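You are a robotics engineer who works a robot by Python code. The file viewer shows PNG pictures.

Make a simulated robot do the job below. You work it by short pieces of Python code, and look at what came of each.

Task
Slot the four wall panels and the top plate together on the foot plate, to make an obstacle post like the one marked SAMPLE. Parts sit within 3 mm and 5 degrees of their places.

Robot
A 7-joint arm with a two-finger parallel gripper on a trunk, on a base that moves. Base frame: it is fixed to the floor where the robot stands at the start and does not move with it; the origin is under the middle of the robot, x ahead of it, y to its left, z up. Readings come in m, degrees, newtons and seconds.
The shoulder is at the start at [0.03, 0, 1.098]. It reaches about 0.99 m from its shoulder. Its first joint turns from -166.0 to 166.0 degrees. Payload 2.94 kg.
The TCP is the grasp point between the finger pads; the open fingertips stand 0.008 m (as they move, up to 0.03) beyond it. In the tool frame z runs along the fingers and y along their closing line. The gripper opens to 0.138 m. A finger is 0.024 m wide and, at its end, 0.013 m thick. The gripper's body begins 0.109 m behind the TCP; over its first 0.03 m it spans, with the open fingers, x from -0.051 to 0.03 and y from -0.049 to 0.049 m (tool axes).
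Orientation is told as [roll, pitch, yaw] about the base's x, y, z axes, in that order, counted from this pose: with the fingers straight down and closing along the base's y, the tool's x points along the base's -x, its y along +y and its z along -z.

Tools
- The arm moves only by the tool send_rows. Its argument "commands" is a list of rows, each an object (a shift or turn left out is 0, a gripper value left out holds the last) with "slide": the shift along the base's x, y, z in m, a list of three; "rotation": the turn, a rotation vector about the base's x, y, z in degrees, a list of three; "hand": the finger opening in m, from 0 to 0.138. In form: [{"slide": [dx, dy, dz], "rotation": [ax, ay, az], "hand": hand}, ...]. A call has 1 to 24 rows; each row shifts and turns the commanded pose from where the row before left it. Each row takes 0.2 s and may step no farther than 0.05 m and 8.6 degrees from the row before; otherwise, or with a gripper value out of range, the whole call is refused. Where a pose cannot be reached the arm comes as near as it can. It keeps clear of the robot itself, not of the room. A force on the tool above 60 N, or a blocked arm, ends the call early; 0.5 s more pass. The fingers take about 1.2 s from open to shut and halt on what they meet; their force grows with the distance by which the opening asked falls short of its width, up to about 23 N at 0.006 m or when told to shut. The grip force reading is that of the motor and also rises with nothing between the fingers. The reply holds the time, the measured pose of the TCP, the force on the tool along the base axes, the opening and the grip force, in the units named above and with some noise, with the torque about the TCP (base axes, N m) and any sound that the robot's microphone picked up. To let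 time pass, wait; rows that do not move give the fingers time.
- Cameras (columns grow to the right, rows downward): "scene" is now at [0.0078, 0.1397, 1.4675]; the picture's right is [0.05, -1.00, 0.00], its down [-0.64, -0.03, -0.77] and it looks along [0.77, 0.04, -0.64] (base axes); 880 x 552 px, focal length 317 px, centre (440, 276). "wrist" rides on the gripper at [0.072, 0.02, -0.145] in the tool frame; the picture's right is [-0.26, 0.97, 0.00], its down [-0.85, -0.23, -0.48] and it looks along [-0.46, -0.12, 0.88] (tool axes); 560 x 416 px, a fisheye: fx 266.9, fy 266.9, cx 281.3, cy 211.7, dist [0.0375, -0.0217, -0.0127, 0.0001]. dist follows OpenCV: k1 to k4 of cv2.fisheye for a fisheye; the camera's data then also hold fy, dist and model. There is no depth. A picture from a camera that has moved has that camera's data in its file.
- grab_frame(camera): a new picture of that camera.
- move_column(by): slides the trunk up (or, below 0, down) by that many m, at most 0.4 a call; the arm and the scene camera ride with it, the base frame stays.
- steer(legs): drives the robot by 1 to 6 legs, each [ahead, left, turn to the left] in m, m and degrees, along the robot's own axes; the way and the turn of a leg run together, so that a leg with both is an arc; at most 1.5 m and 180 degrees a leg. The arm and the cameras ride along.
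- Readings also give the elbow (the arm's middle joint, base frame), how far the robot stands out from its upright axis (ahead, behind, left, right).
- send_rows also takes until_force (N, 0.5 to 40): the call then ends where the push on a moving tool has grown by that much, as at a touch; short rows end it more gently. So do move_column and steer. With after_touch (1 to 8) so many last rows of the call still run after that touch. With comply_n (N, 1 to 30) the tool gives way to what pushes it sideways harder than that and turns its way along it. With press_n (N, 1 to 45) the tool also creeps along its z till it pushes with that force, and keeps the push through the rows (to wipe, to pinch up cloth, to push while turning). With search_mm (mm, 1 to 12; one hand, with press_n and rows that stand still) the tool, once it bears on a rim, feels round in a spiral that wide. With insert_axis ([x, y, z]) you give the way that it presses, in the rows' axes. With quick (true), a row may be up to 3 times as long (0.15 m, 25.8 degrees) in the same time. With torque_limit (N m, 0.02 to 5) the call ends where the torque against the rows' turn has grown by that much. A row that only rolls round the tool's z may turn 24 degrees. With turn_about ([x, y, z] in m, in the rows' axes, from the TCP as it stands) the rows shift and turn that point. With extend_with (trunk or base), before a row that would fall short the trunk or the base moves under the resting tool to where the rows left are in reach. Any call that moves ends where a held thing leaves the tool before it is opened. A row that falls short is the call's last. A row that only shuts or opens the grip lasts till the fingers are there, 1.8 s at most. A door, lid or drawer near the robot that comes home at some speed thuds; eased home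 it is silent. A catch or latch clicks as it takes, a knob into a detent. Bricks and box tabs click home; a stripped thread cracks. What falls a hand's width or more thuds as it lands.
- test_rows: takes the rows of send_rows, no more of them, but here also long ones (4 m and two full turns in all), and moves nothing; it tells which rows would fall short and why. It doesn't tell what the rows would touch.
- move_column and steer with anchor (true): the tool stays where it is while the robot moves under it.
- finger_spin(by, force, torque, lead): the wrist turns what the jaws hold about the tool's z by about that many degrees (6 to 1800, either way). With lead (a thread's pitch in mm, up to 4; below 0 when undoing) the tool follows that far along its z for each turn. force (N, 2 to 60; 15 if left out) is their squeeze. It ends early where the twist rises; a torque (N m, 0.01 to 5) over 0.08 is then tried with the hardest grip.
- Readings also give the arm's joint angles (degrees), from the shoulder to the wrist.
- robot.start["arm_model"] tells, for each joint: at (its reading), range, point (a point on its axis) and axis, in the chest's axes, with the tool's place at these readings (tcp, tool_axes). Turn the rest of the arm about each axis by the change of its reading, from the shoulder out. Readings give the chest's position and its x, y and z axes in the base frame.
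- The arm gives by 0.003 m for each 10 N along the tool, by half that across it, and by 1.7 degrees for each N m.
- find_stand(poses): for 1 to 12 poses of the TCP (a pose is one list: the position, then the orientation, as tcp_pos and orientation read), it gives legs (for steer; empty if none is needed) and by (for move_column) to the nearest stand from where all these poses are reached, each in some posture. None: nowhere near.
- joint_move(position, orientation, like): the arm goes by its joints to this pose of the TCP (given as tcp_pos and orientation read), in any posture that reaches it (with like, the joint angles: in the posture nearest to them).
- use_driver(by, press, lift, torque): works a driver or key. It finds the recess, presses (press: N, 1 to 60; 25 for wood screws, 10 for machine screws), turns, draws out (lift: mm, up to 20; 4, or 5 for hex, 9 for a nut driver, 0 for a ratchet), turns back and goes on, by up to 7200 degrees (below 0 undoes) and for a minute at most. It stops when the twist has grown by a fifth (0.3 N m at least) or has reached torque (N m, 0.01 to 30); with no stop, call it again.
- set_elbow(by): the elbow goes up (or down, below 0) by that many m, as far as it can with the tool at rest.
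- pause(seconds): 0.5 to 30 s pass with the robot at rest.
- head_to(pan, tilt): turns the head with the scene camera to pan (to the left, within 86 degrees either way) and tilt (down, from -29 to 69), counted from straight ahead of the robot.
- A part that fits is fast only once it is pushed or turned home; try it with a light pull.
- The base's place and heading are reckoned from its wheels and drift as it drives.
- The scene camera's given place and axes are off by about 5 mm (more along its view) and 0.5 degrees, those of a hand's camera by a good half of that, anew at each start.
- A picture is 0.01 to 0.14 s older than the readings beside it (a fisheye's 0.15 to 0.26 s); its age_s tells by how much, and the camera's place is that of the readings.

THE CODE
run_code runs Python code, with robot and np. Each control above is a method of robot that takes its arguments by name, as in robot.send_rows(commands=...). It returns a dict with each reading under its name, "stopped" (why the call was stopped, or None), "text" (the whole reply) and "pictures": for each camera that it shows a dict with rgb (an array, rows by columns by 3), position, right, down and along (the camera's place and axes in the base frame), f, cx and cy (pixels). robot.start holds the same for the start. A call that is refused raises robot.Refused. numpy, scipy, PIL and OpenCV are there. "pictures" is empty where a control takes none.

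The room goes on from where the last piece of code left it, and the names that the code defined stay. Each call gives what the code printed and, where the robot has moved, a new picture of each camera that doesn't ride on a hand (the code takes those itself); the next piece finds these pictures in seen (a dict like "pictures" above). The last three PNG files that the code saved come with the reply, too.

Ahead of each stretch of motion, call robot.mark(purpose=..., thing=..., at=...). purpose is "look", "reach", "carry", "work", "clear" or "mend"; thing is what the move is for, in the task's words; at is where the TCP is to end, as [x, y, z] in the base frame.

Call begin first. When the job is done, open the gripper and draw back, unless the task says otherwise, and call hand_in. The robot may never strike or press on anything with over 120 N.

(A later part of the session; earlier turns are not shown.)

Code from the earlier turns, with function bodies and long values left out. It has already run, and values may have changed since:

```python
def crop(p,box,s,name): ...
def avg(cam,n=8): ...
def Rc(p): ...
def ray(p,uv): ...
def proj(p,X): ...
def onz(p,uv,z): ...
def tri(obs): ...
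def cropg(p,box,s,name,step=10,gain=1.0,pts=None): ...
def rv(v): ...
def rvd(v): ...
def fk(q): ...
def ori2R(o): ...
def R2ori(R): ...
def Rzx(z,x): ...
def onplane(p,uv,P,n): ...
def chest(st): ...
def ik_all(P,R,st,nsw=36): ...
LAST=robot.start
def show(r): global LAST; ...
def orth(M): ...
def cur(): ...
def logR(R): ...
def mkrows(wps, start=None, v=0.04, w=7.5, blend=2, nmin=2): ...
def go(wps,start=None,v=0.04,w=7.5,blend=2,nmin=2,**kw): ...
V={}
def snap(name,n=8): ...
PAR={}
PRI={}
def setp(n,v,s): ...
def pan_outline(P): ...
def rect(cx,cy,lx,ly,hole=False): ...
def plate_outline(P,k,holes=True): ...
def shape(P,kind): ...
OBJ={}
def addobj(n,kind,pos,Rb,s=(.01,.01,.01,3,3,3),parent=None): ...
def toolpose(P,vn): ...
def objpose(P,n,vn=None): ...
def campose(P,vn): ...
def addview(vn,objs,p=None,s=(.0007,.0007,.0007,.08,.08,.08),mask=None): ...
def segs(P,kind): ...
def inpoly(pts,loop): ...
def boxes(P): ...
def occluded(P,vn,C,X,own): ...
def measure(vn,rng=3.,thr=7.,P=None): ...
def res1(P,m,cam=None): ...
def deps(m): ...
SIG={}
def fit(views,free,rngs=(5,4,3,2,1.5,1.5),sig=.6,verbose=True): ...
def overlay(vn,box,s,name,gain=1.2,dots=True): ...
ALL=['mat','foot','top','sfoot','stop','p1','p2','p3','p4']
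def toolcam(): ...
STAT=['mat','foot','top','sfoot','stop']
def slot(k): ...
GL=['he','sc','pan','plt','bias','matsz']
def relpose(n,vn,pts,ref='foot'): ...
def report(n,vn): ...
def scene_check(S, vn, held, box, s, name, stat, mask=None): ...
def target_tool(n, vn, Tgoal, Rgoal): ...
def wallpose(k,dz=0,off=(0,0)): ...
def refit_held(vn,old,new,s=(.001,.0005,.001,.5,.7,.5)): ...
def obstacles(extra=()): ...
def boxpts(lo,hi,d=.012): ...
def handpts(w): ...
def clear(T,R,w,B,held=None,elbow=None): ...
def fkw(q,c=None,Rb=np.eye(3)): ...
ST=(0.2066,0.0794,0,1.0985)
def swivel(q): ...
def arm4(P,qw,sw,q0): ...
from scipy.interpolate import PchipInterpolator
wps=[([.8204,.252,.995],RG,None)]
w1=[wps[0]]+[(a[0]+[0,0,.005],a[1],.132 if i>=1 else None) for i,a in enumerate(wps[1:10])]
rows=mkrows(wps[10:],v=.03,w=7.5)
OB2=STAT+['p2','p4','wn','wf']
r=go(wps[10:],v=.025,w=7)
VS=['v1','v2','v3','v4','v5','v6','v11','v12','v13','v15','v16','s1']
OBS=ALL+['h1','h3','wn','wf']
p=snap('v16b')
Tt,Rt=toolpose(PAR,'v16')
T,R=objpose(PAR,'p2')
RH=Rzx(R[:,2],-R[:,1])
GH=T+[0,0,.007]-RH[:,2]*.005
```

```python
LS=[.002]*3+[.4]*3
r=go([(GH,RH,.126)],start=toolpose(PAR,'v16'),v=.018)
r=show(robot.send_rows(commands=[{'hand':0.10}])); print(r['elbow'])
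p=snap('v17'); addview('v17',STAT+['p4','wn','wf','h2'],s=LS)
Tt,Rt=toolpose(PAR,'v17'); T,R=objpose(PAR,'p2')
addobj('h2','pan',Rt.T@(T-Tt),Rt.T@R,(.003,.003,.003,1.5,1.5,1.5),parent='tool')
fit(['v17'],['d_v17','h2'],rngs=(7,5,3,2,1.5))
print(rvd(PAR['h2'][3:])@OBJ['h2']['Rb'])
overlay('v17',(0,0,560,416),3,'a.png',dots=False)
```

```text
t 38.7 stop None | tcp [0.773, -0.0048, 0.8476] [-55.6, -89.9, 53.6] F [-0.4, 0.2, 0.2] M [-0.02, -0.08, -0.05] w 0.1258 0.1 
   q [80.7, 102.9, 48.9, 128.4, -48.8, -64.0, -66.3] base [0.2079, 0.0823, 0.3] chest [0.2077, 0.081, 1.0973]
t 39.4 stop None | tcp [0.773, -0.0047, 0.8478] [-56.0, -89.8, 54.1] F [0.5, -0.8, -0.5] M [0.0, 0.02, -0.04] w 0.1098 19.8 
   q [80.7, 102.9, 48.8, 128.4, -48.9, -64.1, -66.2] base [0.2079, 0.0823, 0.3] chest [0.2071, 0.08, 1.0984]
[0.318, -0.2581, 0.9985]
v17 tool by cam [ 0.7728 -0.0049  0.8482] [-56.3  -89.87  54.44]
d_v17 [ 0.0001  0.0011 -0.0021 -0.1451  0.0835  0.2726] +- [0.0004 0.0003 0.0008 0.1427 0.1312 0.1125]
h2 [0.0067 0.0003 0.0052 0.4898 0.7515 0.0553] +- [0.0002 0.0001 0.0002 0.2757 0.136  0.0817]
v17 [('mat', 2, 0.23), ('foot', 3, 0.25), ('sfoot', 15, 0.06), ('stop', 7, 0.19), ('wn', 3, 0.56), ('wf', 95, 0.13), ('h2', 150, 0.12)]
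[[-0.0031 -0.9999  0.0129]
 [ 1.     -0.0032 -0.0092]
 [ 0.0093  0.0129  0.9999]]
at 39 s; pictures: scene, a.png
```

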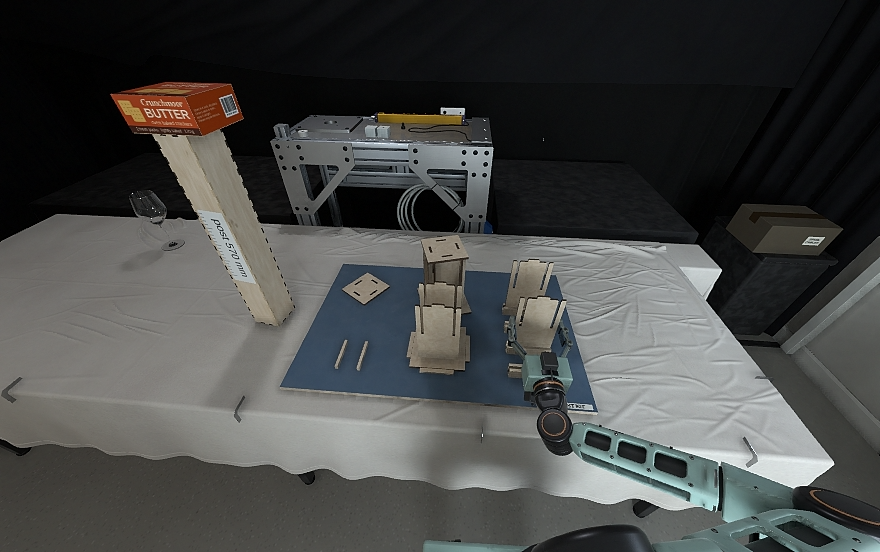

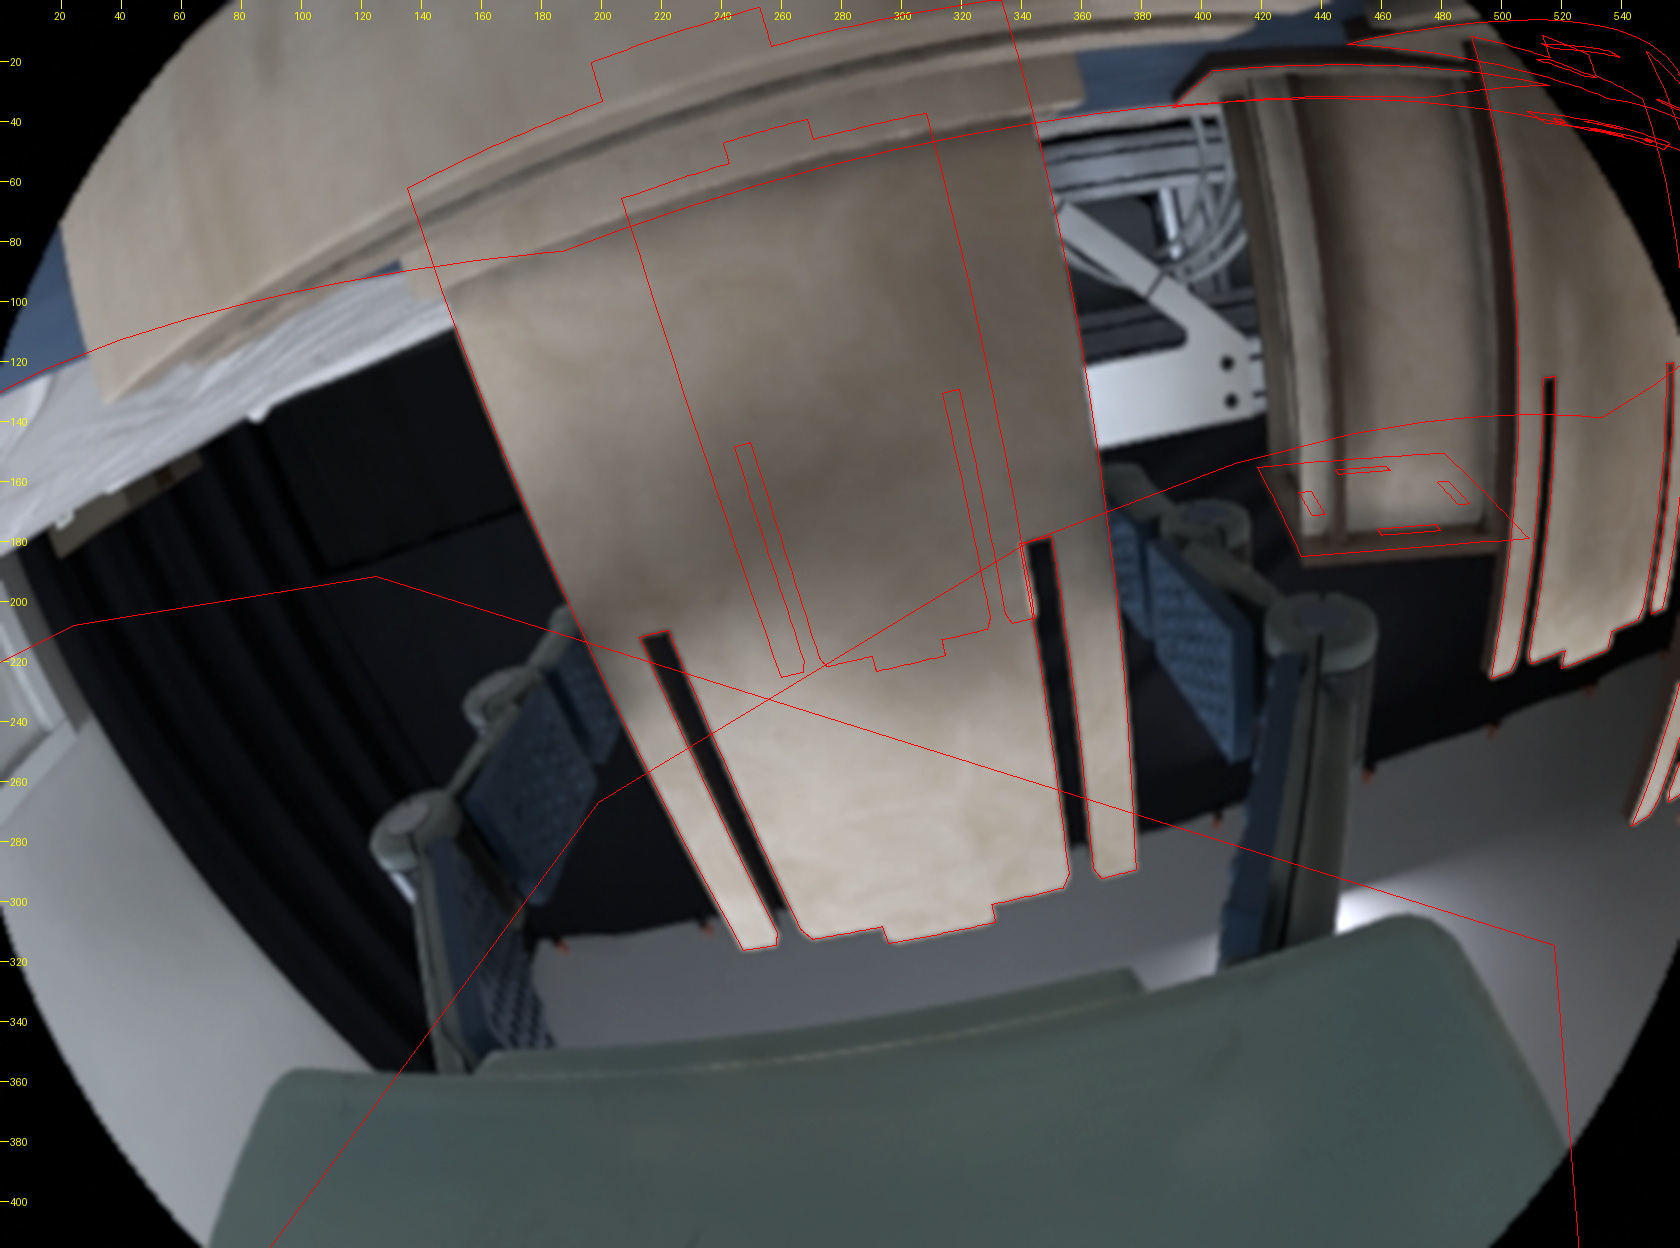

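```python
PRI['pan'][0][0]=.110; PRI['pan'][1][0]=.0001; PRI['plt'][1][0]=.0002; PRI['pan'][1][4]=.0001
def invpose(k,dz=0):
    Tf,Rf=objpose(PAR,'foot'); n=np.array([0,1. if k=='right' else -1.,0]); v=np.array([0,0,-1.])
    return slot(k)+[0,0,.100+dz],Rf@np.array([np.cross(v,n),v,n]).T
def track(poses,q,st,sws,B=None,w=.11,held=None):
    for (T,R),sw in zip(poses,sws):
        c=[a for a in ik_all(T,R,st,72) if abs(a[1]-sw)<=2.5]
        if not c: print('none');continue
        a=min(c,key=lambda a:np.abs(a[2]-q).sum()); q=a[2]
        print(q.round(0),'m',round(a[0]),'elb',a[3].round(2),'tcp',T.round(3),clear(T,R,w,B,held,a[3]) if B else '')
def heldpts(n):
    x=PAR[n]; s=(.055,.108,.003) if OBJ[n]['kind']=='pan' else (.058,.058,.003)
    return boxpts(-np.array(s),s)@(rvd(x[3:])@OBJ[n]['Rb']).T+x[:3]
Tc,Rcur=toolpose(PAR,'v17')
Th,Rh=target_tool('h2','v17',*invpose('right',.222)); print(Th)
B=obstacles(['wn','wf','p4']); HP=heldpts('h2')
ax=logR(Rh@Rcur.T); print(ax,np.linalg.norm(ax))
path=PchipInterpolator([0,.3,.6,.85,1],np.array([Tc+[0,0,.06],[.775,.02,.985],[.778,.08,1.05],[.778,.165,1.063],Th]))
ss=np.linspace(0,1,9)
for a in (ax,ax*(1-360/np.linalg.norm(ax))):
    print('geodesic',a); track([(path(s),rvd(a*s)@Rcur) for s in ss],np.array(LAST['joint angles']),ST,70-30*ss,B,held=HP)
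for sg in (1,-1):
    print('roll',sg); track([(path(s),rvd([0,0,90*s])@Rcur@rvd([0,0,sg*180*s])) for s in ss],np.array(LAST['joint angles']),ST,70-30*ss,B,held=HP)
for sw in (20,40,60,80):
    track([(Th,Rh),(Th-[0,0,.222],Rh)],np.array([30,60,30,90,-120,-80,-140]),ST,[sw]*2,obstacles(['p4']))
```

```text
[0.7778 0.2044 1.0528]
[131.3119 122.2792  -1.1235] 179.43319063113992
geodesic [131.3119 122.2792  -1.1235]
[ 75.  89.  50. 135. -40. -71. -61.] m 12 elb [ 0.36 -0.26  1.08] tcp [ 0.773 -0.004  0.906] ('rack2', np.float64(0.028))
[ 78.  74.  65. 142.  -8. -58. -50.] m 5 elb [ 0.34 -0.26  1.18] tcp [0.774 0.003 0.941] ('rack2', np.float64(0.056))
[ 83.  62.  79. 138.  27. -36. -48.] m 9 elb [ 0.31 -0.23  1.26] tcp [0.775 0.014 0.973] ('wn', np.float64(0.074))
[ 85.  58.  88. 127.  87. -24. -84.] m 20 elb [ 0.3  -0.22  1.29] tcp [0.776 0.031 1.004] ('wn', np.float64(0.066))
[  80.   52.   85.  114.  148.  -30. -124.] m 16 elb [ 0.32 -0.2   1.32] tcp [0.777 0.056 1.035] ('wn', np.float64(0.102))
[ 72.  50.  75. 102.  -1.  44.  46.] m 45 elb [ 0.36 -0.18  1.32] tcp [0.778 0.087 1.052] ('p4', np.float64(0.098))
[63. 54. 68. 95. 13. 55. 50.] m 52 elb [ 0.4  -0.17  1.3 ] tcp [0.778 0.131 1.06 ] ('wn', np.float64(0.087))
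[54. 57. 57. 91. 32. 63. 51.] m 52 elb [ 0.44 -0.16  1.28] tcp [0.778 0.172 1.063] ('wn', np.float64(0.045))
[46. 61. 47. 90. 50. 72. 51.] m 43 elb [ 0.48 -0.14  1.25] tcp [0.778 0.204 1.053] ('wf', np.float64(0.005))
geodesic [-132.1415 -123.0517    1.1306]
[ 75.  89.  50. 135. -40. -71. -61.] m 12 elb [ 0.36 -0.26  1.08] tcp [ 0.773 -0.004  0.906] ('rack2', np.float64(0.028))
[ 70.  89.  45. 129. -57. -81. -68.] m 18 elb [ 0.38 -0.25  1.08] tcp [0.774 0.003 0.941] ('rack1', np.float64(0.041))
[ 69.  92.  45. 120. -74. -83. -77.] m 26 elb [ 0.39 -0.25  1.06] tcp [0.775 0.014 0.973] ('rack1', np.float64(0.03))
[ 65.  91.  44. 111. -87. -86. -83.] m 27 elb [ 0.41 -0.24  1.07] tcp [0.776 0.031 1.004] ('table', np.float64(0.035))
[ 61.  87.  45. 102. -98. -89. -91.] m 26 elb [ 0.43 -0.22  1.09] tcp [0.777 0.056 1.035] ('rack1', np.float64(0.04))
[  56.   82.   45.   95. -107.  -90.  -99.] m 25 elb [ 0.46 -0.21  1.12] tcp [0.778 0.087 1.052] ('wn', np.float64(0.042))
[  51.   76.   44.   90. -114.  -88. -110.] m 27 elb [ 0.48 -0.18  1.16] tcp [0.778 0.131 1.06 ] ('wn', np.float64(0.033))
[  49.   70.   48.   88. -124.  -80. -118.] m 35 elb [ 0.48 -0.17  1.2 ] tcp [0.778 0.172 1.063] ('wf', np.float64(0.013))
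[  46.   61.   47.   90. -130.  -72. -129.] m 34 elb [ 0.48 -0.14  1.25] tcp [0.778 0.204 1.053] ('wf', np.float64(0.005))
roll 1
[ 75.  89.  50. 135. -40. -71. -61.] m 12 elb [ 0.36 -0.26  1.08] tcp [ 0.773 -0.004  0.906] ('rack2', np.float64(0.028))
[ 81.  81.  54. 135. -46. -54. -29.] m 12 elb [ 0.32 -0.27  1.13] tcp [0.774 0.003 0.941] ('rack2', np.float64(0.05))
[ 84.  74.  57. 132. -60. -42.  12.] m 15 elb [ 0.3  -0.27  1.18] tcp [0.775 0.014 0.973] ('wn', np.float64(0.066))
[ 86.  72.  62. 127. -82. -33.  59.] m 20 elb [ 0.29 -0.26  1.2 ] tcp [0.776 0.031 1.004] ('wn', np.float64(0.073))
[  82.   66.   63.  121. -103.  -37.  108.] m 26 elb [ 0.31 -0.25  1.23] tcp [0.777 0.056 1.035] ('wn', np.float64(0.07))
[  75.   62.   60.  114. -115.  -46.  146.] m 26 elb [ 0.35 -0.23  1.25] tcp [0.778 0.087 1.052] ('p4', np.float64(0.083))
[ 68.  62.  60. 108.  55.  51.  -2.] m 39 elb [ 0.39 -0.21  1.25] tcp [0.778 0.131 1.06 ] ('wn', np.float64(0.066))
[57. 61. 54. 99. 52. 62. 26.] m 48 elb [ 0.44 -0.18  1.26] tcp [0.778 0.172 1.063] ('wf', np.float64(0.027))
[46. 62. 47. 89. 50. 73. 51.] m 42 elb [ 0.48 -0.14  1.25] tcp [0.778 0.204 1.053] ('wf', np.float64(0.005))
roll -1
[ 75.  89.  50. 135. -40. -71. -61.] m 12 elb [ 0.36 -0.26  1.08] tcp [ 0.773 -0.004  0.906] ('rack2', np.float64(0.028))
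[ 81.  81.  54. 135. -46. -54. -74.] m 12 elb [ 0.32 -0.27  1.13] tcp [0.774 0.003 0.941] ('rack2', np.float64(0.05))
[ 84.  74.  57. 132. -60. -42. -78.] m 15 elb [ 0.3  -0.27  1.18] tcp [0.775 0.014 0.973] ('rack2', np.float64(0.09))
[ 86.  72.  62. 127. -82. -33. -76.] m 20 elb [ 0.29 -0.26  1.2 ] tcp [0.776 0.031 1.004] ('wn', np.float64(0.078))
[  82.   66.   63.  121. -103.  -37.  -72.] m 26 elb [ 0.31 -0.25  1.23] tcp [0.777 0.056 1.035] ('p4', np.float64(0.069))
[  75.   62.   60.  114. -115.  -46.  -79.] m 33 elb [ 0.35 -0.23  1.25] tcp [0.778 0.087 1.052] ('wn', np.float64(0.062))
[  68.   62.   60.  108. -125.  -51.  -92.] m 39 elb [ 0.39 -0.21  1.25] tcp [0.778 0.131 1.06 ] ('wn', np.float64(0.042))
[  57.   61.   54.   99. -128.  -62. -109.] m 36 elb [ 0.44 -0.18  1.26] tcp [0.778 0.172 1.063] ('wn', np.float64(0.023))
[  46.   62.   47.   89. -130.  -73. -129.] m 34 elb [ 0.48 -0.14  1.25] tcp [0.778 0.204 1.053] ('wf', np.float64(0.005))
[  33.   53.   25.   90. -115.  -84. -137.] m 31 elb [ 0.5  -0.07  1.29] tcp [0.778 0.204 1.053] ('sample', np.float64(0.106))
[  27.   81.   18.   74. -118.  -84. -150.] m 22 elb [ 0.56 -0.08  1.12] tcp [0.778 0.204 0.831] ('rack2', np.float64(0.016))
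[  46.   61.   47.   90. -130.  -72. -129.] m 34 elb [ 0.48 -0.14  1.25] tcp [0.778 0.204 1.053] ('sample', np.float64(0.106))
[  38.   87.   35.   74. -135.  -74. -142.] m 29 elb [ 0.53 -0.13  1.09] tcp [0.778 0.204 0.831] ('rack2', np.float64(0.016))
[  55.   73.   65.   90. -149.  -63. -117.] m 15 elb [ 0.46 -0.19  1.19] tcp [0.778 0.204 1.053] ('sample', np.float64(0.106))
[  46.   95.   52.   74. -155.  -67. -132.] m 9 elb [ 0.5  -0.16  1.05] tcp [0.778 0.204 0.831] ('rack2', np.float64(0.016))
[59. 86. 80. 90.  9. 58. 78.] m 32 elb [ 0.45 -0.21  1.12] tcp [0.778 0.204 1.053] ('sample', np.float64(0.106))
[ 53. 105.  67.  74.   4.  64.  61.] m 13 elb [ 0.47 -0.17  0.99] tcp [0.778 0.204 0.831] ('rack2', np.float64(0.016))
at 39 s; pictures: none, as the robot has not moved
```

```python
def simrows(rows,start):
    T,R=start; out=[]
    for a in rows: T=T+np.array(a.get('slide',[0,0,0])); R=rvd(a.get('rotation',[0,0,0]))@R; out.append((T,R))
    return out
path=PchipInterpolator([0,.3,.6,.85,1],np.array([Tc+[0,0,.05],[.775,.018,.985],[.778,.07,1.05],[.778,.14,1.07],Th+[0,-.022,.012]]))
wps=[(Tc+[0,0,.05],Rcur,None)]
Rend=rvd([0,0,90])@Rcur@rvd([0,0,-180]); dR=logR(Rh@Rend.T)
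for s in np.linspace(0,1,17)[1:]: wps.append((path(s),rvd(dR*s)@rvd([0,0,90*s])@Rcur@rvd([0,0,-180*s]),None))
wps.append((Th,Rh,None))
rows=mkrows(wps,start=(Tc,Rcur),v=.022,w=8.4); print(len(rows))
print([clear(T,R,.11,B,HP) for T,R in simrows(rows,(Tc,Rcur))])
t=robot.test_rows(commands=mkrows(wps,start=(Tc,Rcur),v=.05,w=12)+[{'slide':[0,0,-.222]}])['text']; print(t)
assert 'every row' in t
robot.mark(purpose='carry',thing='wall panel',at=(Th-[0,0,.222]).tolist())
k=len(rows)-24
r=show(robot.send_rows(commands=rows[:max(k,3)]))
assert not r['stopped'] and r['gripper_width']>.107
r=show(robot.send_rows(commands=rows[max(k,3):])); print(r['elbow'],swivel(r['joint angles']))
p=snap('v18'); addview('v18',STAT+['p4','wn','wf','h2'],s=LS)
fit(['v18'],['d_v18'],rngs=(7,5,3,2)); refit_held('v18','h2','h2b',(.002,.001,.002,1,2,1)); report('h2b','v18')
overlay('v18',(0,0,560,416),3,'a.png',dots=False)
```

```text
29
[('rack2', np.float64(-0.013)), ('rack2', np.float64(-0.0)), ('rack2', np.float64(0.016)), ('rack2', np.float64(0.026)), ('rack2', np.float64(0.036)), ('rack2', np.float64(0.047)), ('rack2', np.float64(0.059)), ('rack2', np.float64(0.073)), ('rack2', np.float64(0.089)), ('wn', np.float64(0.089)), ('wn', np.float64(0.084)), ('wn', np.float64(0.08)), ('wn', np.float64(0.078)), ('p4', np.float64(0.073)), ('p4', np.float64(0.069)), ('p4', np.float64(0.074)), ('wn', np.float64(0.074)), ('wn', np.float64(0.072)), ('wn', np.float64(0.071)), ('wn', np.float64(0.067)), ('wn', np.float64(0.063)), ('wn', np.float64(0.057)), ('wn', np.float64(0.051)), ('wn', np.float64(0.045)), ('wf', np.float64(0.038)), ('wf', np.float64(0.026)), ('wf', np.float64(0.017)), ('wf', np.float64(0.01)), ('wf', np.float64(0.005))]
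every row is in reach
t 40.9 stop None | tcp [0.7726, -0.0004, 0.9245] [-89.8, -73.7, 95.6] F [1.1, 0.3, -0.7] M [-0.02, -0.01, -0.01] w 0.1098 20.4 
   q [81.5, 86.7, 53.9, 135.2, -44.0, -57.4, -73.6] base [0.2079, 0.0823, 0.3] chest [0.2072, 0.08, 1.098]
t 46.3 stop None | tcp [0.7778, 0.2033, 1.0559] [-7.4, 89.2, -99.6] F [0.4, -0.3, 0.2] M [0.03, -0.01, -0.01] w 0.1098 19.3 
   q [52.8, 69.3, 59.9, 89.5, -143.4, -65.8, -120.2] base [0.2079, 0.0823, 0.3] chest [0.2072, 0.08, 1.0989]
[0.4698, -0.1757, 1.2116] 54.219049119781786
v18 tool by cam [0.7767 0.203  1.0558] [ -18.81   89.19 -110.89]
d_v18 [ 0.0005  0.0013 -0.0004 -0.1184 -0.0056  0.0876] +- [0.0003 0.0005 0.0003 0.0997 0.0766 0.1263]
v18 [('mat', 12, 0.08), ('stop', 79, 0.07), ('wn', 11, 0.13), ('wf', 9, 0.22), ('h2', 131, 0.29)]
h2b [-1.3098 -0.0692  0.4531] [ 0.2217  0.1704 -0.0187]
solid end [  0.4471 -39.6559 424.2199] slot end [ -0.7515 -39.6076 222.4925] yaw/roll deg [57.29  0.63 -0.34]
at 46 s; pictures: scene, a.png
```

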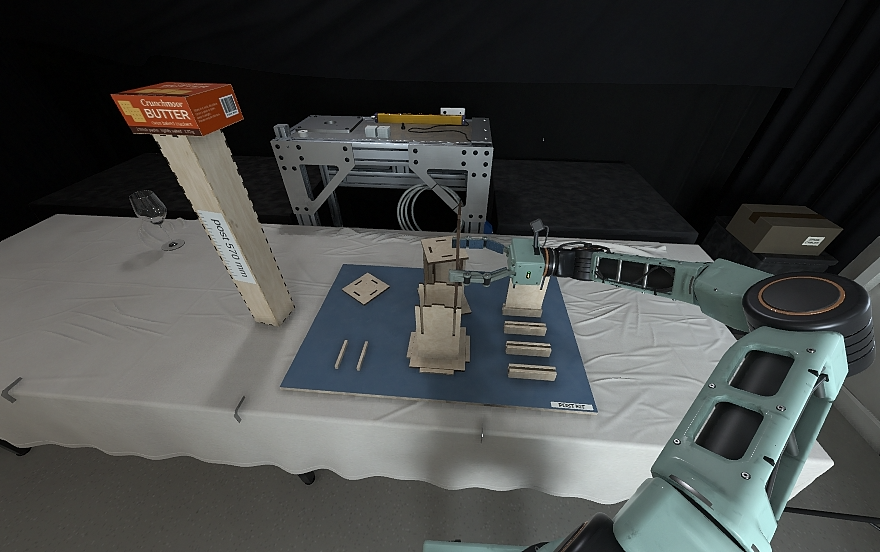

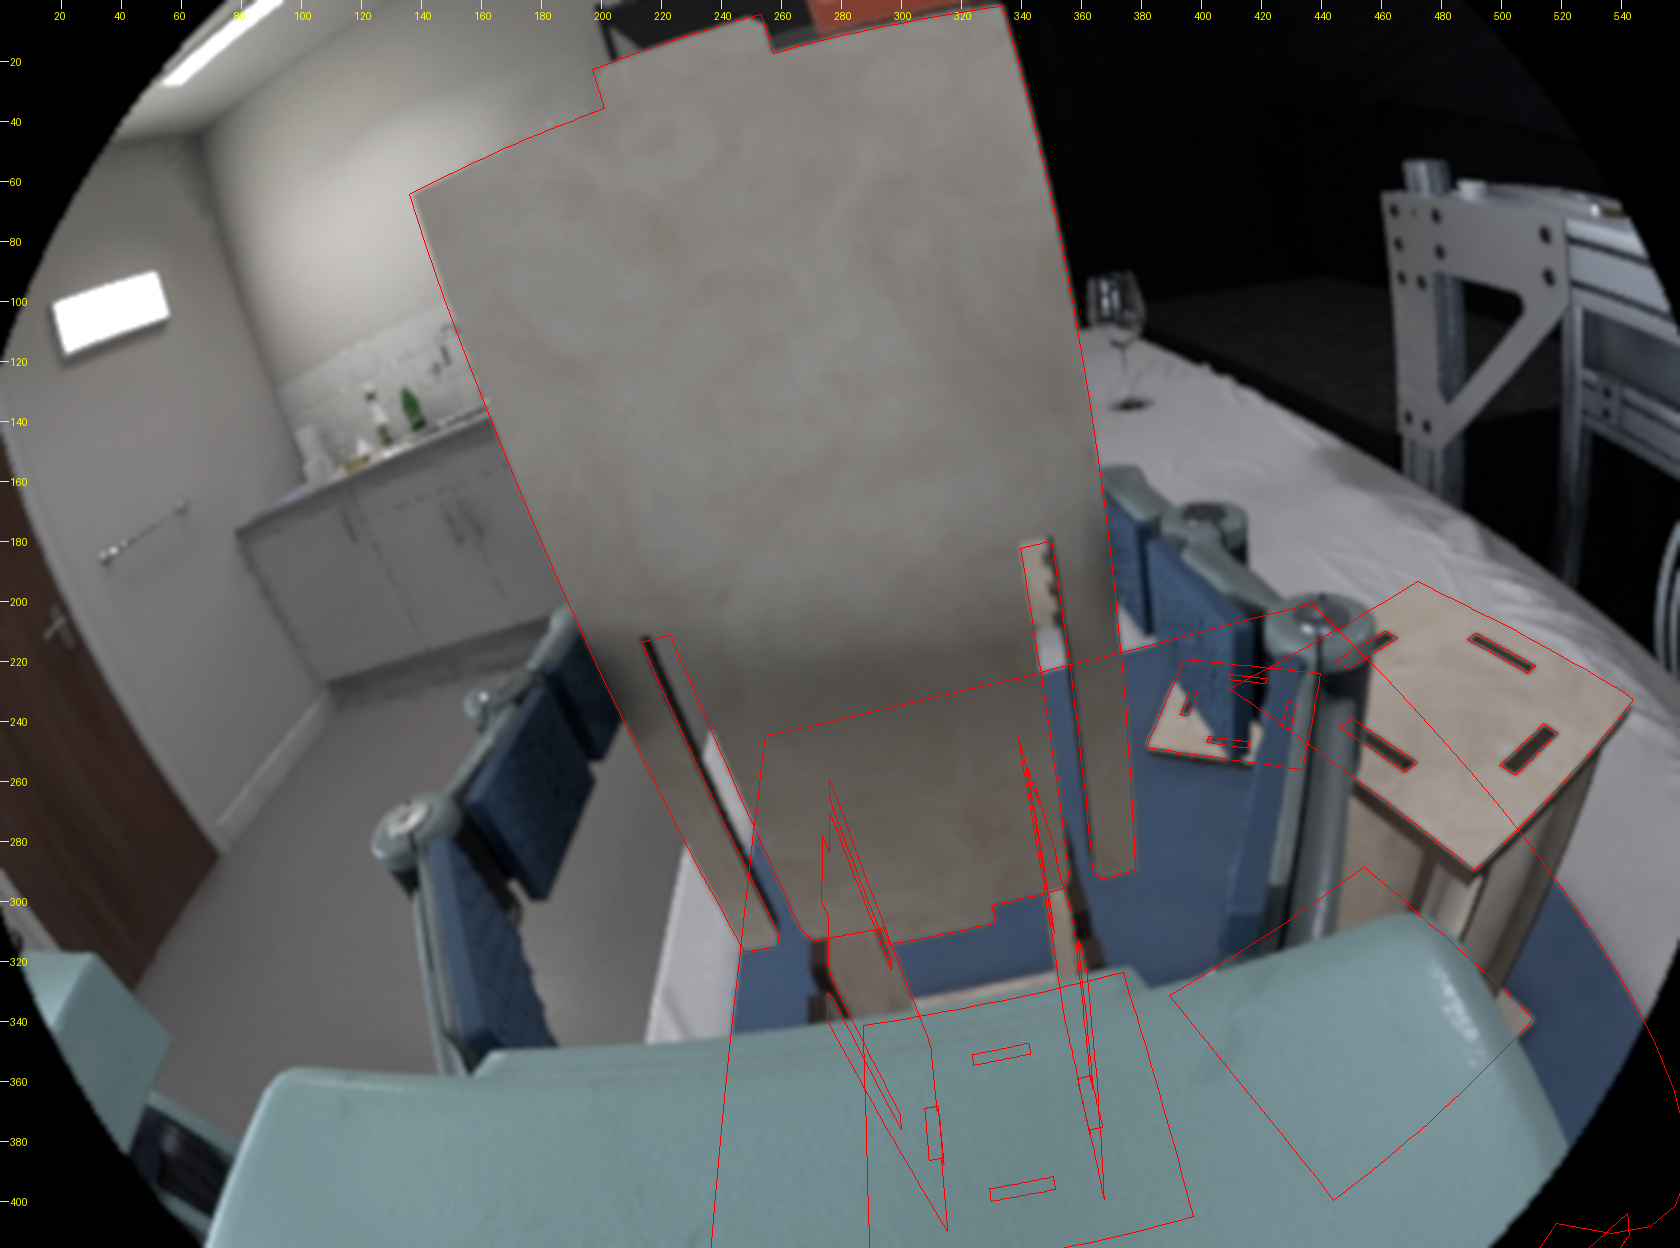

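```python
PAR['pan']=np.r_[PAR['pan'],0.]; PRI['pan']=(np.r_[PRI['pan'][0],0.],np.r_[PRI['pan'][1],.001])
def pan_outline(P):
    W,H,tw,th,a,s,t,e=P['pan']; w=W/2;h=H/2;c=.002;cl=.005
    pts=[(-w,-h),(-tw/2,-h),(-tw/2,-h-th),(tw/2,-h-th),(tw/2,-h),(w,-h),(w,h),(a+s/2+c,h),(a+s/2,h-cl),(a+s/2,e),(a-s/2,e),(a-s/2,h-cl),(a-s/2-c,h),(tw/2,h),(tw/2,h+th),(-tw/2,h+th),(-tw/2,h),(-a+s/2+c,h),(-a+s/2,h-cl),(-a+s/2,e),(-a-s/2,e),(-a-s/2,h-cl),(-a-s/2-c,h),(-w,h)]
    return [np.array(pts)],t
VS+=['v17','v18']; OBS+=['h2','h2b']
M=fit(VS,GL+['d_'+v for v in VS]+OBS,rngs=(3,2,1.5,1.5),verbose=False)
for n in GL+['foot','top','stop','mat','h2','h2b','d_v17','d_v18']: print(n,PAR[n],SIG[n])
report('wn','v18');report('wf','v18');report('h2b','v18')
S18=avg('scene',10)
scene_check(S18,'v18','h2b',(400,190,500,385),8,'b.png',['mat','foot','top','wn','wf'])
overlay('v18',(220,240,400,350),9,'a.png',gain=1.5)
```

```text
he [-0.0006 -0.0015  0.0027 -0.2452 -0.0529 -0.1496] [0.0005 0.0003 0.0006 0.041  0.0368 0.0747]
sc [-0.0021 -0.0038 -0.0072 -0.3625  0.4478  0.0399] [0.0012 0.0012 0.0009 0.0709 0.0841 0.0625]
pan [ 0.1101  0.1994  0.03    0.0077  0.04    0.0066  0.0061 -0.0005] [0.0001 0.0004 0.0002 0.     0.     0.0001 0.0001 0.0003]
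plt [0.15   0.1164 0.0309 0.007 ] [0.0001 0.0002 0.0003 0.0001]
bias [0.305  0.0521] [0.0235 0.0328]
matsz [0.5202 0.8006] [0.0006 0.0009]
foot [ 0.7794  0.2492  0.7348  0.     -0.0005 -0.4542] [0.0005 0.0005 0.0006 0.01   0.01   0.1077]
top [ 1.0148  0.516   0.7344  0.     -0.     -0.3893] [0.0012 0.0011 0.0011 0.01   0.01   0.5012]
stop [ 0.0001  0.      0.2087  0.0003 -0.0019 -0.0198] [0.0002 0.0002 0.0003 0.01   0.0099 0.0821]
mat [ 0.8794  0.2457  0.7297 -0.0005  0.0008 -0.4572] [0.0005 0.0006 0.0006 0.0098 0.0099 0.0732]
h2 [0.0063 0.0004 0.0052 0.4071 0.6049 0.0239] [0.0005 0.0003 0.0006 0.2778 0.1597 0.1082]
h2b [ 0.0067  0.0005  0.0051 -0.0879 -0.3786 -0.0733] [0.0005 0.0003 0.0006 0.2973 0.1796 0.0926]
d_v17 [-0.0002  0.0008 -0.0018 -0.1652  0.0462  0.2634] [0.0008 0.0006 0.001  0.1634 0.1407 0.1469]
d_v18 [ 0.0001  0.0009 -0.0008 -0.1147 -0.0219  0.0607] [0.0007 0.0009 0.0008 0.1144 0.1142 0.1555]
solid end [-40.5837  -0.4415   0.882 ] slot end [-40.8245  -0.3656 200.2917] yaw/roll deg [-0.07 57.3  -0.02]
solid end [40.2902  1.0595  0.9092] slot end [ 39.2039   0.5694 200.3154] yaw/roll deg [-0.04 57.3   0.14]
solid end [  0.4787 -39.1108 423.551 ] slot end [ -0.4571 -40.9653 224.152 ] yaw/roll deg [57.29  0.32 -0.27]
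scene says shift [ 0.0126 -0.8033  0.0839] [-0.0437 -0.0004 -0.1263] [0.002  0.0003 0.002  0.1734 0.2999 0.2114]
at 46 s; pictures: b.png, a.png
```

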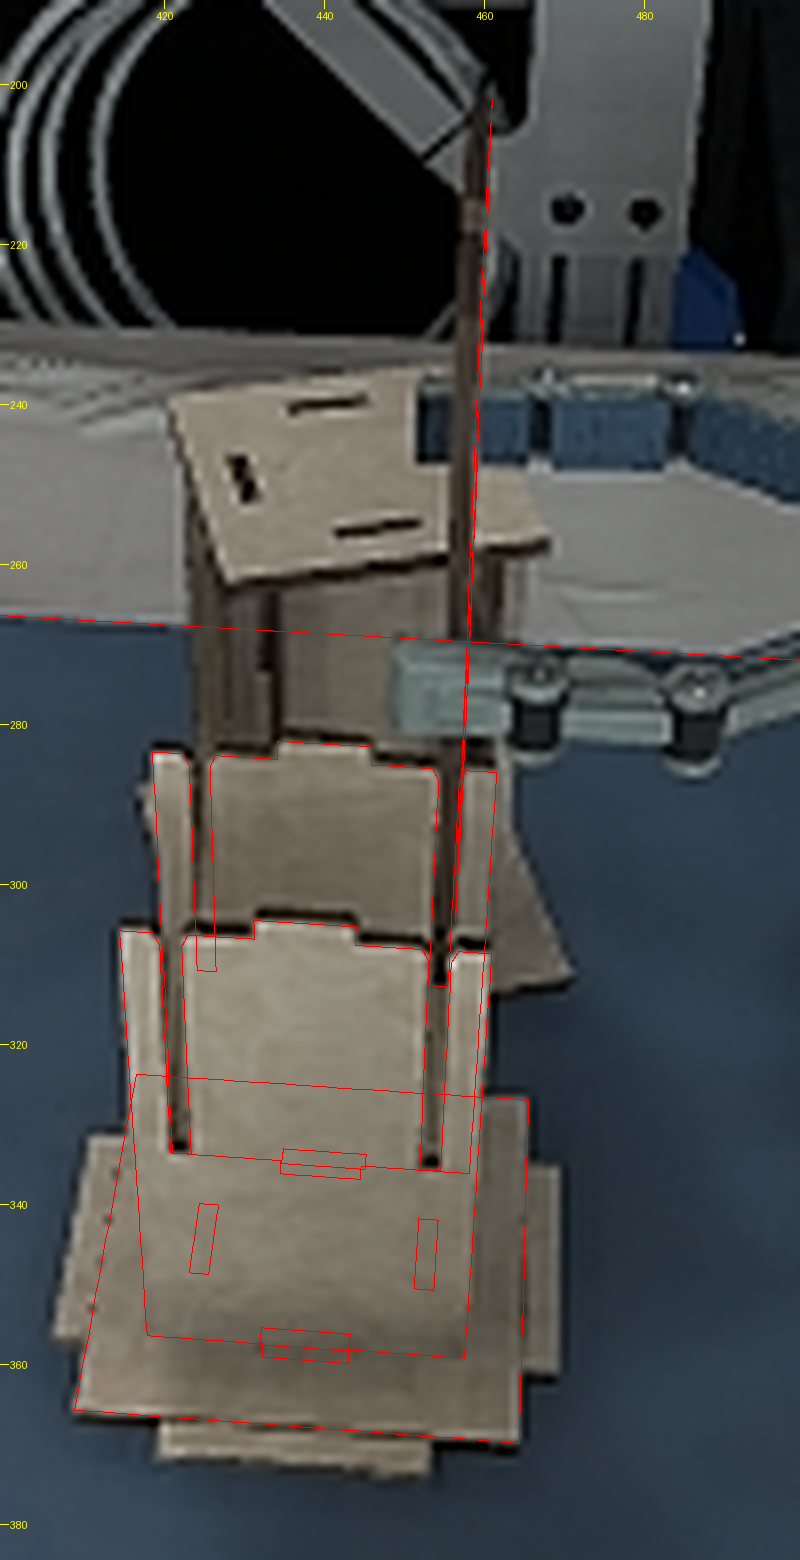

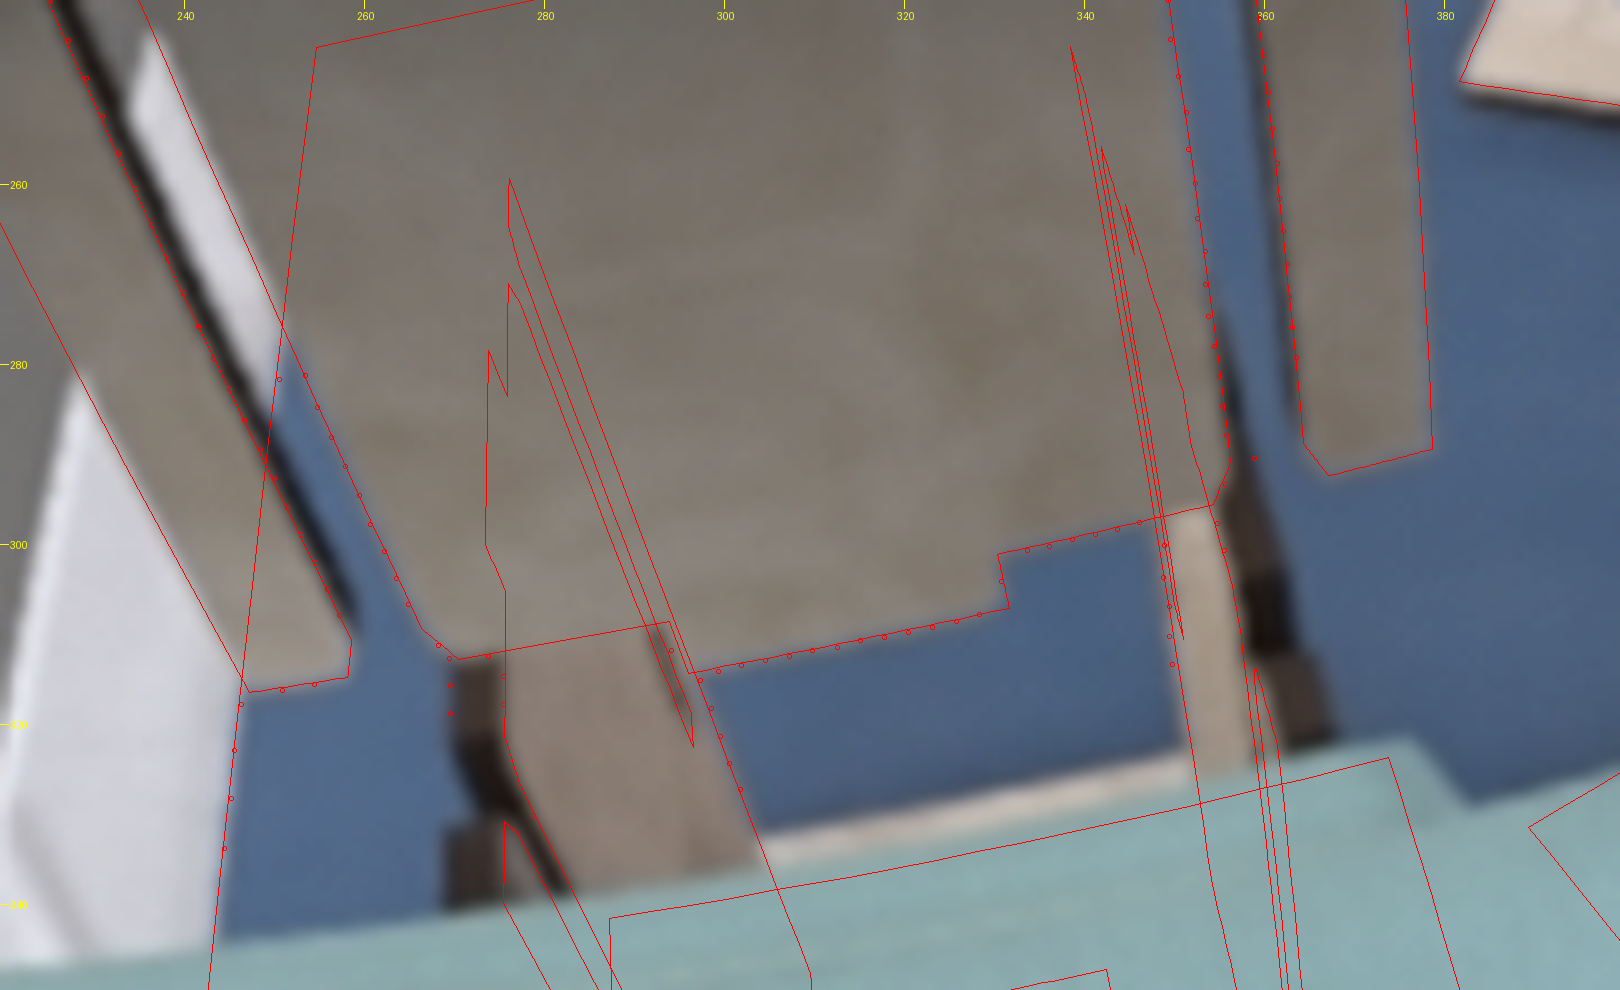

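```python
def invpose(k,dz=0,off=(0,0),yaw=0):
    Tf,Rf=objpose(PAR,'foot'); n=np.array([0,1. if k=='right' else -1.,0]); v=np.array([0,0,-1.])
    return slot(k)+Rf@[off[0],off[1],.1005+dz],Rf@rvd([0,0,yaw])@np.array([np.cross(v,n),v,n]).T
T1,R1_=target_tool('h2b','v18',*invpose('right',.209,(-.0005,.0003),.3))
robot.mark(purpose='work',thing='wall panel',at=(T1-[0,0,.209]).tolist())
r=go([(T1,R1_,None),(T1-[0,0,.088],R1_,None)],start=toolpose(PAR,'v18'),v=.005,until_force=3); print(r['elbow'],swivel(r['joint angles']))
def newwalls(vn,tag):
    out=[]
    for n in ('wn','wf'):
        T,R=objpose(PAR,n); addobj(n+tag,'pan',T,R,(.001,.0005,.0003,.1,.6,.5)); out.append(n+tag)
        V[vn]['objs']=[n+tag if o==n else o for o in V[vn]['objs']]
    return out
p=snap('v19'); addview('v19',STAT+['p4','wn','wf','h2b'],s=LS)
fit(['v19'],['d_v19'],rngs=(5,3,2)); refit_held('v19','h2b','h2c',(.001,.001,.001,.5,1,.5)); report('h2c','v19')
S19=avg('scene',10)
scene_check(S19,'v19','h2c',(400,220,500,385),8,'b.png',['mat','foot','top','wn','wf'])
overlay('v19',(130,150,450,350),5,'a.png',gain=1.3,dots=False)
```

```text
t 51.2 stop None | tcp [0.7774, 0.204, 0.9522] [64.6, 89.6, -27.3] F [-0.5, -0.3, -1.1] M [-0.04, 0.0, -0.03] w 0.1098 19.8 
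   q [46.8, 76.2, 48.5, 85.2, -140.4, -68.7, -132.2] base [0.2079, 0.0823, 0.3] chest [0.2059, 0.0788, 1.0967]
[0.5007, -0.1634, 1.1613] 48.72127198379946
v19 tool by cam [0.776  0.2037 0.9529] [ 81.4   89.48 -10.65]
d_v19 [-0.0005 -0.0007 -0.0013 -0.1936  0.0682  0.0257] +- [0.0001 0.0002 0.0001 0.0483 0.038  0.0602]
v19 [('mat', 14, 0.15), ('foot', 14, 0.21), ('sfoot', 15, 0.17), ('stop', 160, 0.14), ('p4', 4, 2.14), ('wn', 23, 0.1), ('wf', 19, 0.11), ('h2b', 57, 0.11)]
h2c [-0.072  -0.0493 -0.056 ] [-0.0857  0.0941 -0.0283]
solid end [ -1.6973 -41.2576 319.6836] slot end [ -0.6841 -40.7739 120.277 ] yaw/roll deg [57.29  0.36  0.29]
scene says shift [ 0.0222  0.4298 -0.0089] [-0.0201  0.0006  0.0097] [0.002  0.0005 0.002  0.28   0.3    0.2483]
at 51 s; pictures: scene, b.png, a.png
```

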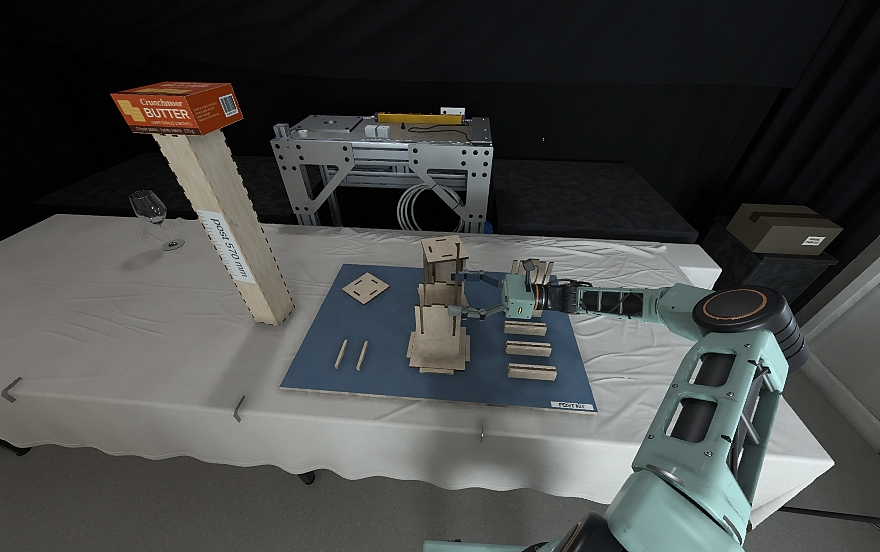

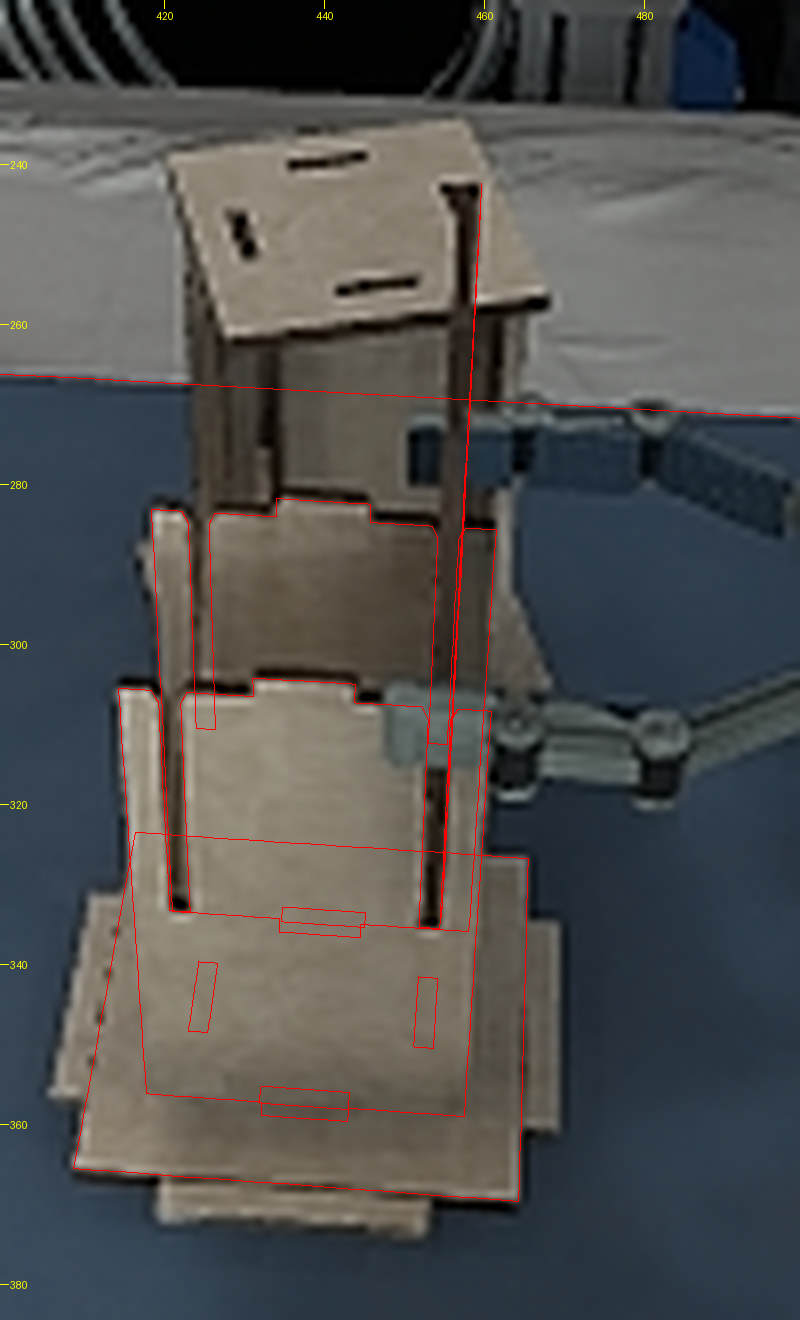

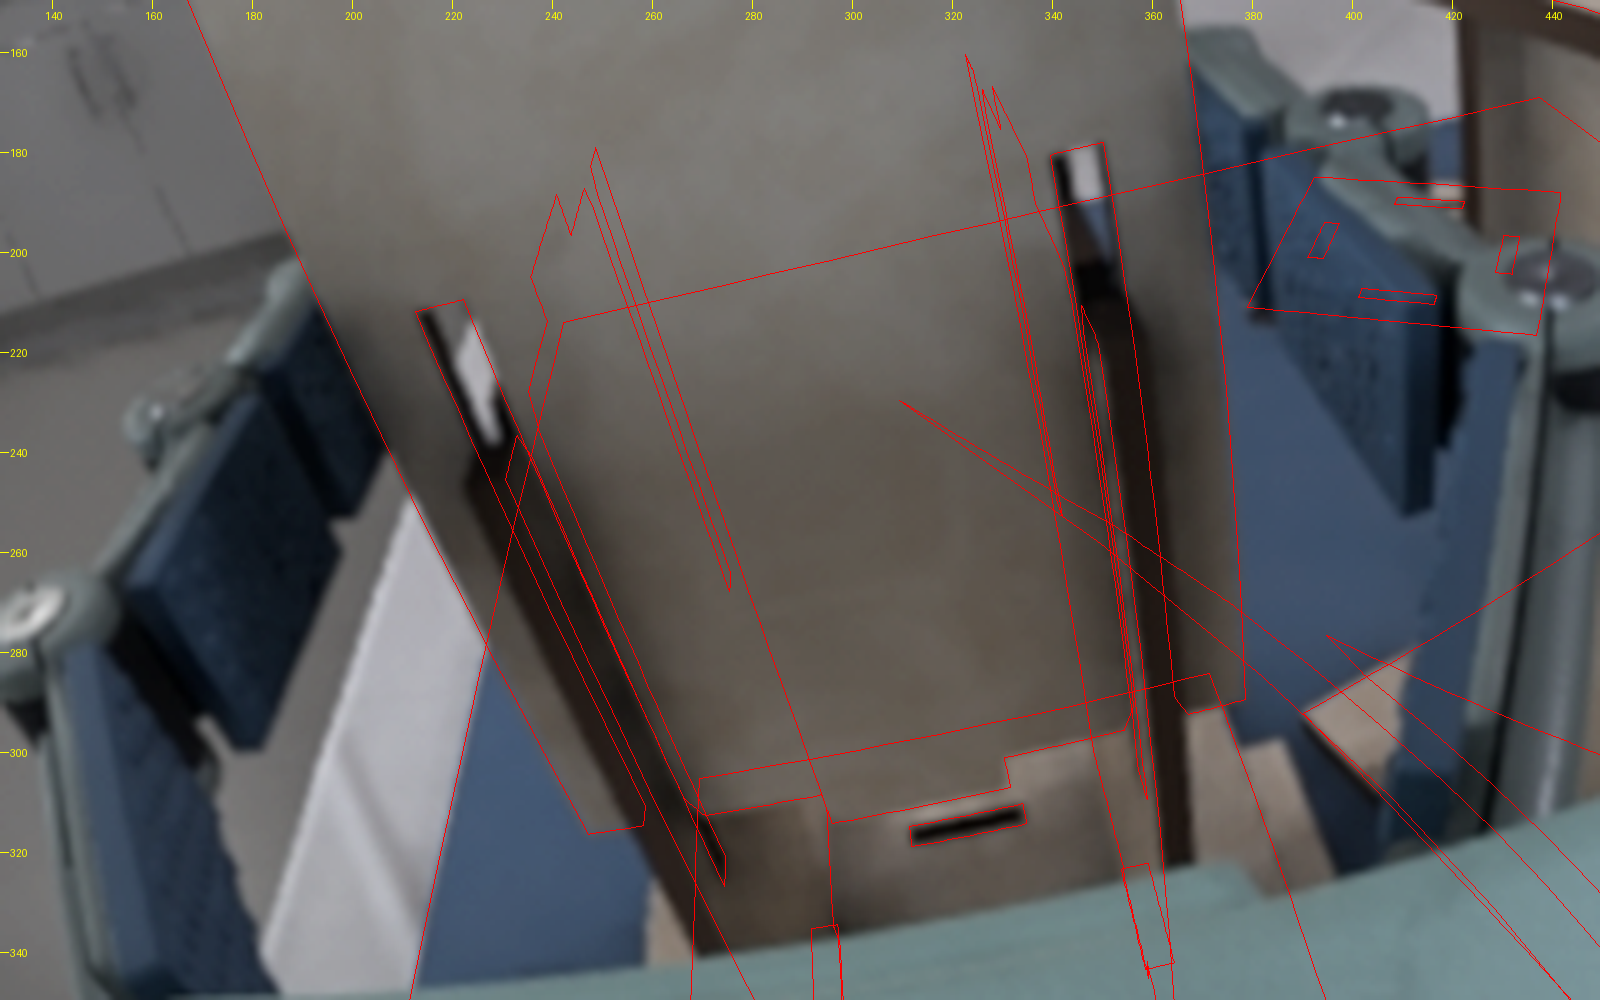

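```python
T1,R1_=target_tool('h2c','v19',*invpose('right',.108,(-.0002,.0001),.3))
r=go([(T1,R1_,None),(T1-[0,0,.095],R1_,None)],start=toolpose(PAR,'v19'),v=.005,until_force=4); print(r['elbow'],swivel(r['joint angles']))
p=snap('v20'); addview('v20',STAT+['wn','wf','h2c'],s=LS)
fit(['v20'],['d_v20'],rngs=(5,3,2)); refit_held('v20','h2c','h2d',(.001,.001,.001,.5,1,.5)); report('h2d','v20')
print(clear(*toolpose(PAR,'v20'),.11,obstacles(['p4'])))
overlay('v20',(100,20,560,360),3,'a.png',gain=1.3,dots=False)
```

```text
t 56.3 stop None | tcp [0.779, 0.2044, 0.8469] [59.8, 89.6, -32.4] F [-0.2, 0.2, -1.1] M [0.0, 0.01, 0.01] w 0.1098 20.3 
   q [42.5, 88.6, 43.8, 74.6, -143.8, -70.9, -137.1] base [0.2079, 0.0823, 0.3] chest [0.2059, 0.0787, 1.0968]
[0.5175, -0.1449, 1.083] 49.38999294139624
v20 tool by cam [0.7778 0.2049 0.8465] [ 53.22  89.66 -38.77]
d_v20 [-0.0018 -0.0009 -0.0003 -0.3072 -0.1476  0.2713] +- [0.0001 0.0001 0.0002 0.0522 0.0481 0.0597]
v20 [('mat', 14, 0.13), ('foot', 15, 0.17), ('top', 14, 0.51), ('sfoot', 23, 0.07), ('stop', 20, 1.49), ('wn', 21, 0.17), ('wf', 37, 0.16), ('h2c', 58, 0.18)]
h2d [-0.0664  0.0023 -0.022 ] [-0.1046 -0.087  -0.0251]
solid end [ -1.6128 -40.1764 214.7201] slot end [ -0.2231 -40.6041  15.3156] yaw/roll deg [57.29  0.38  0.4 ]
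('rack2', np.float64(0.031))
at 57 s; pictures: scene, a.png
```

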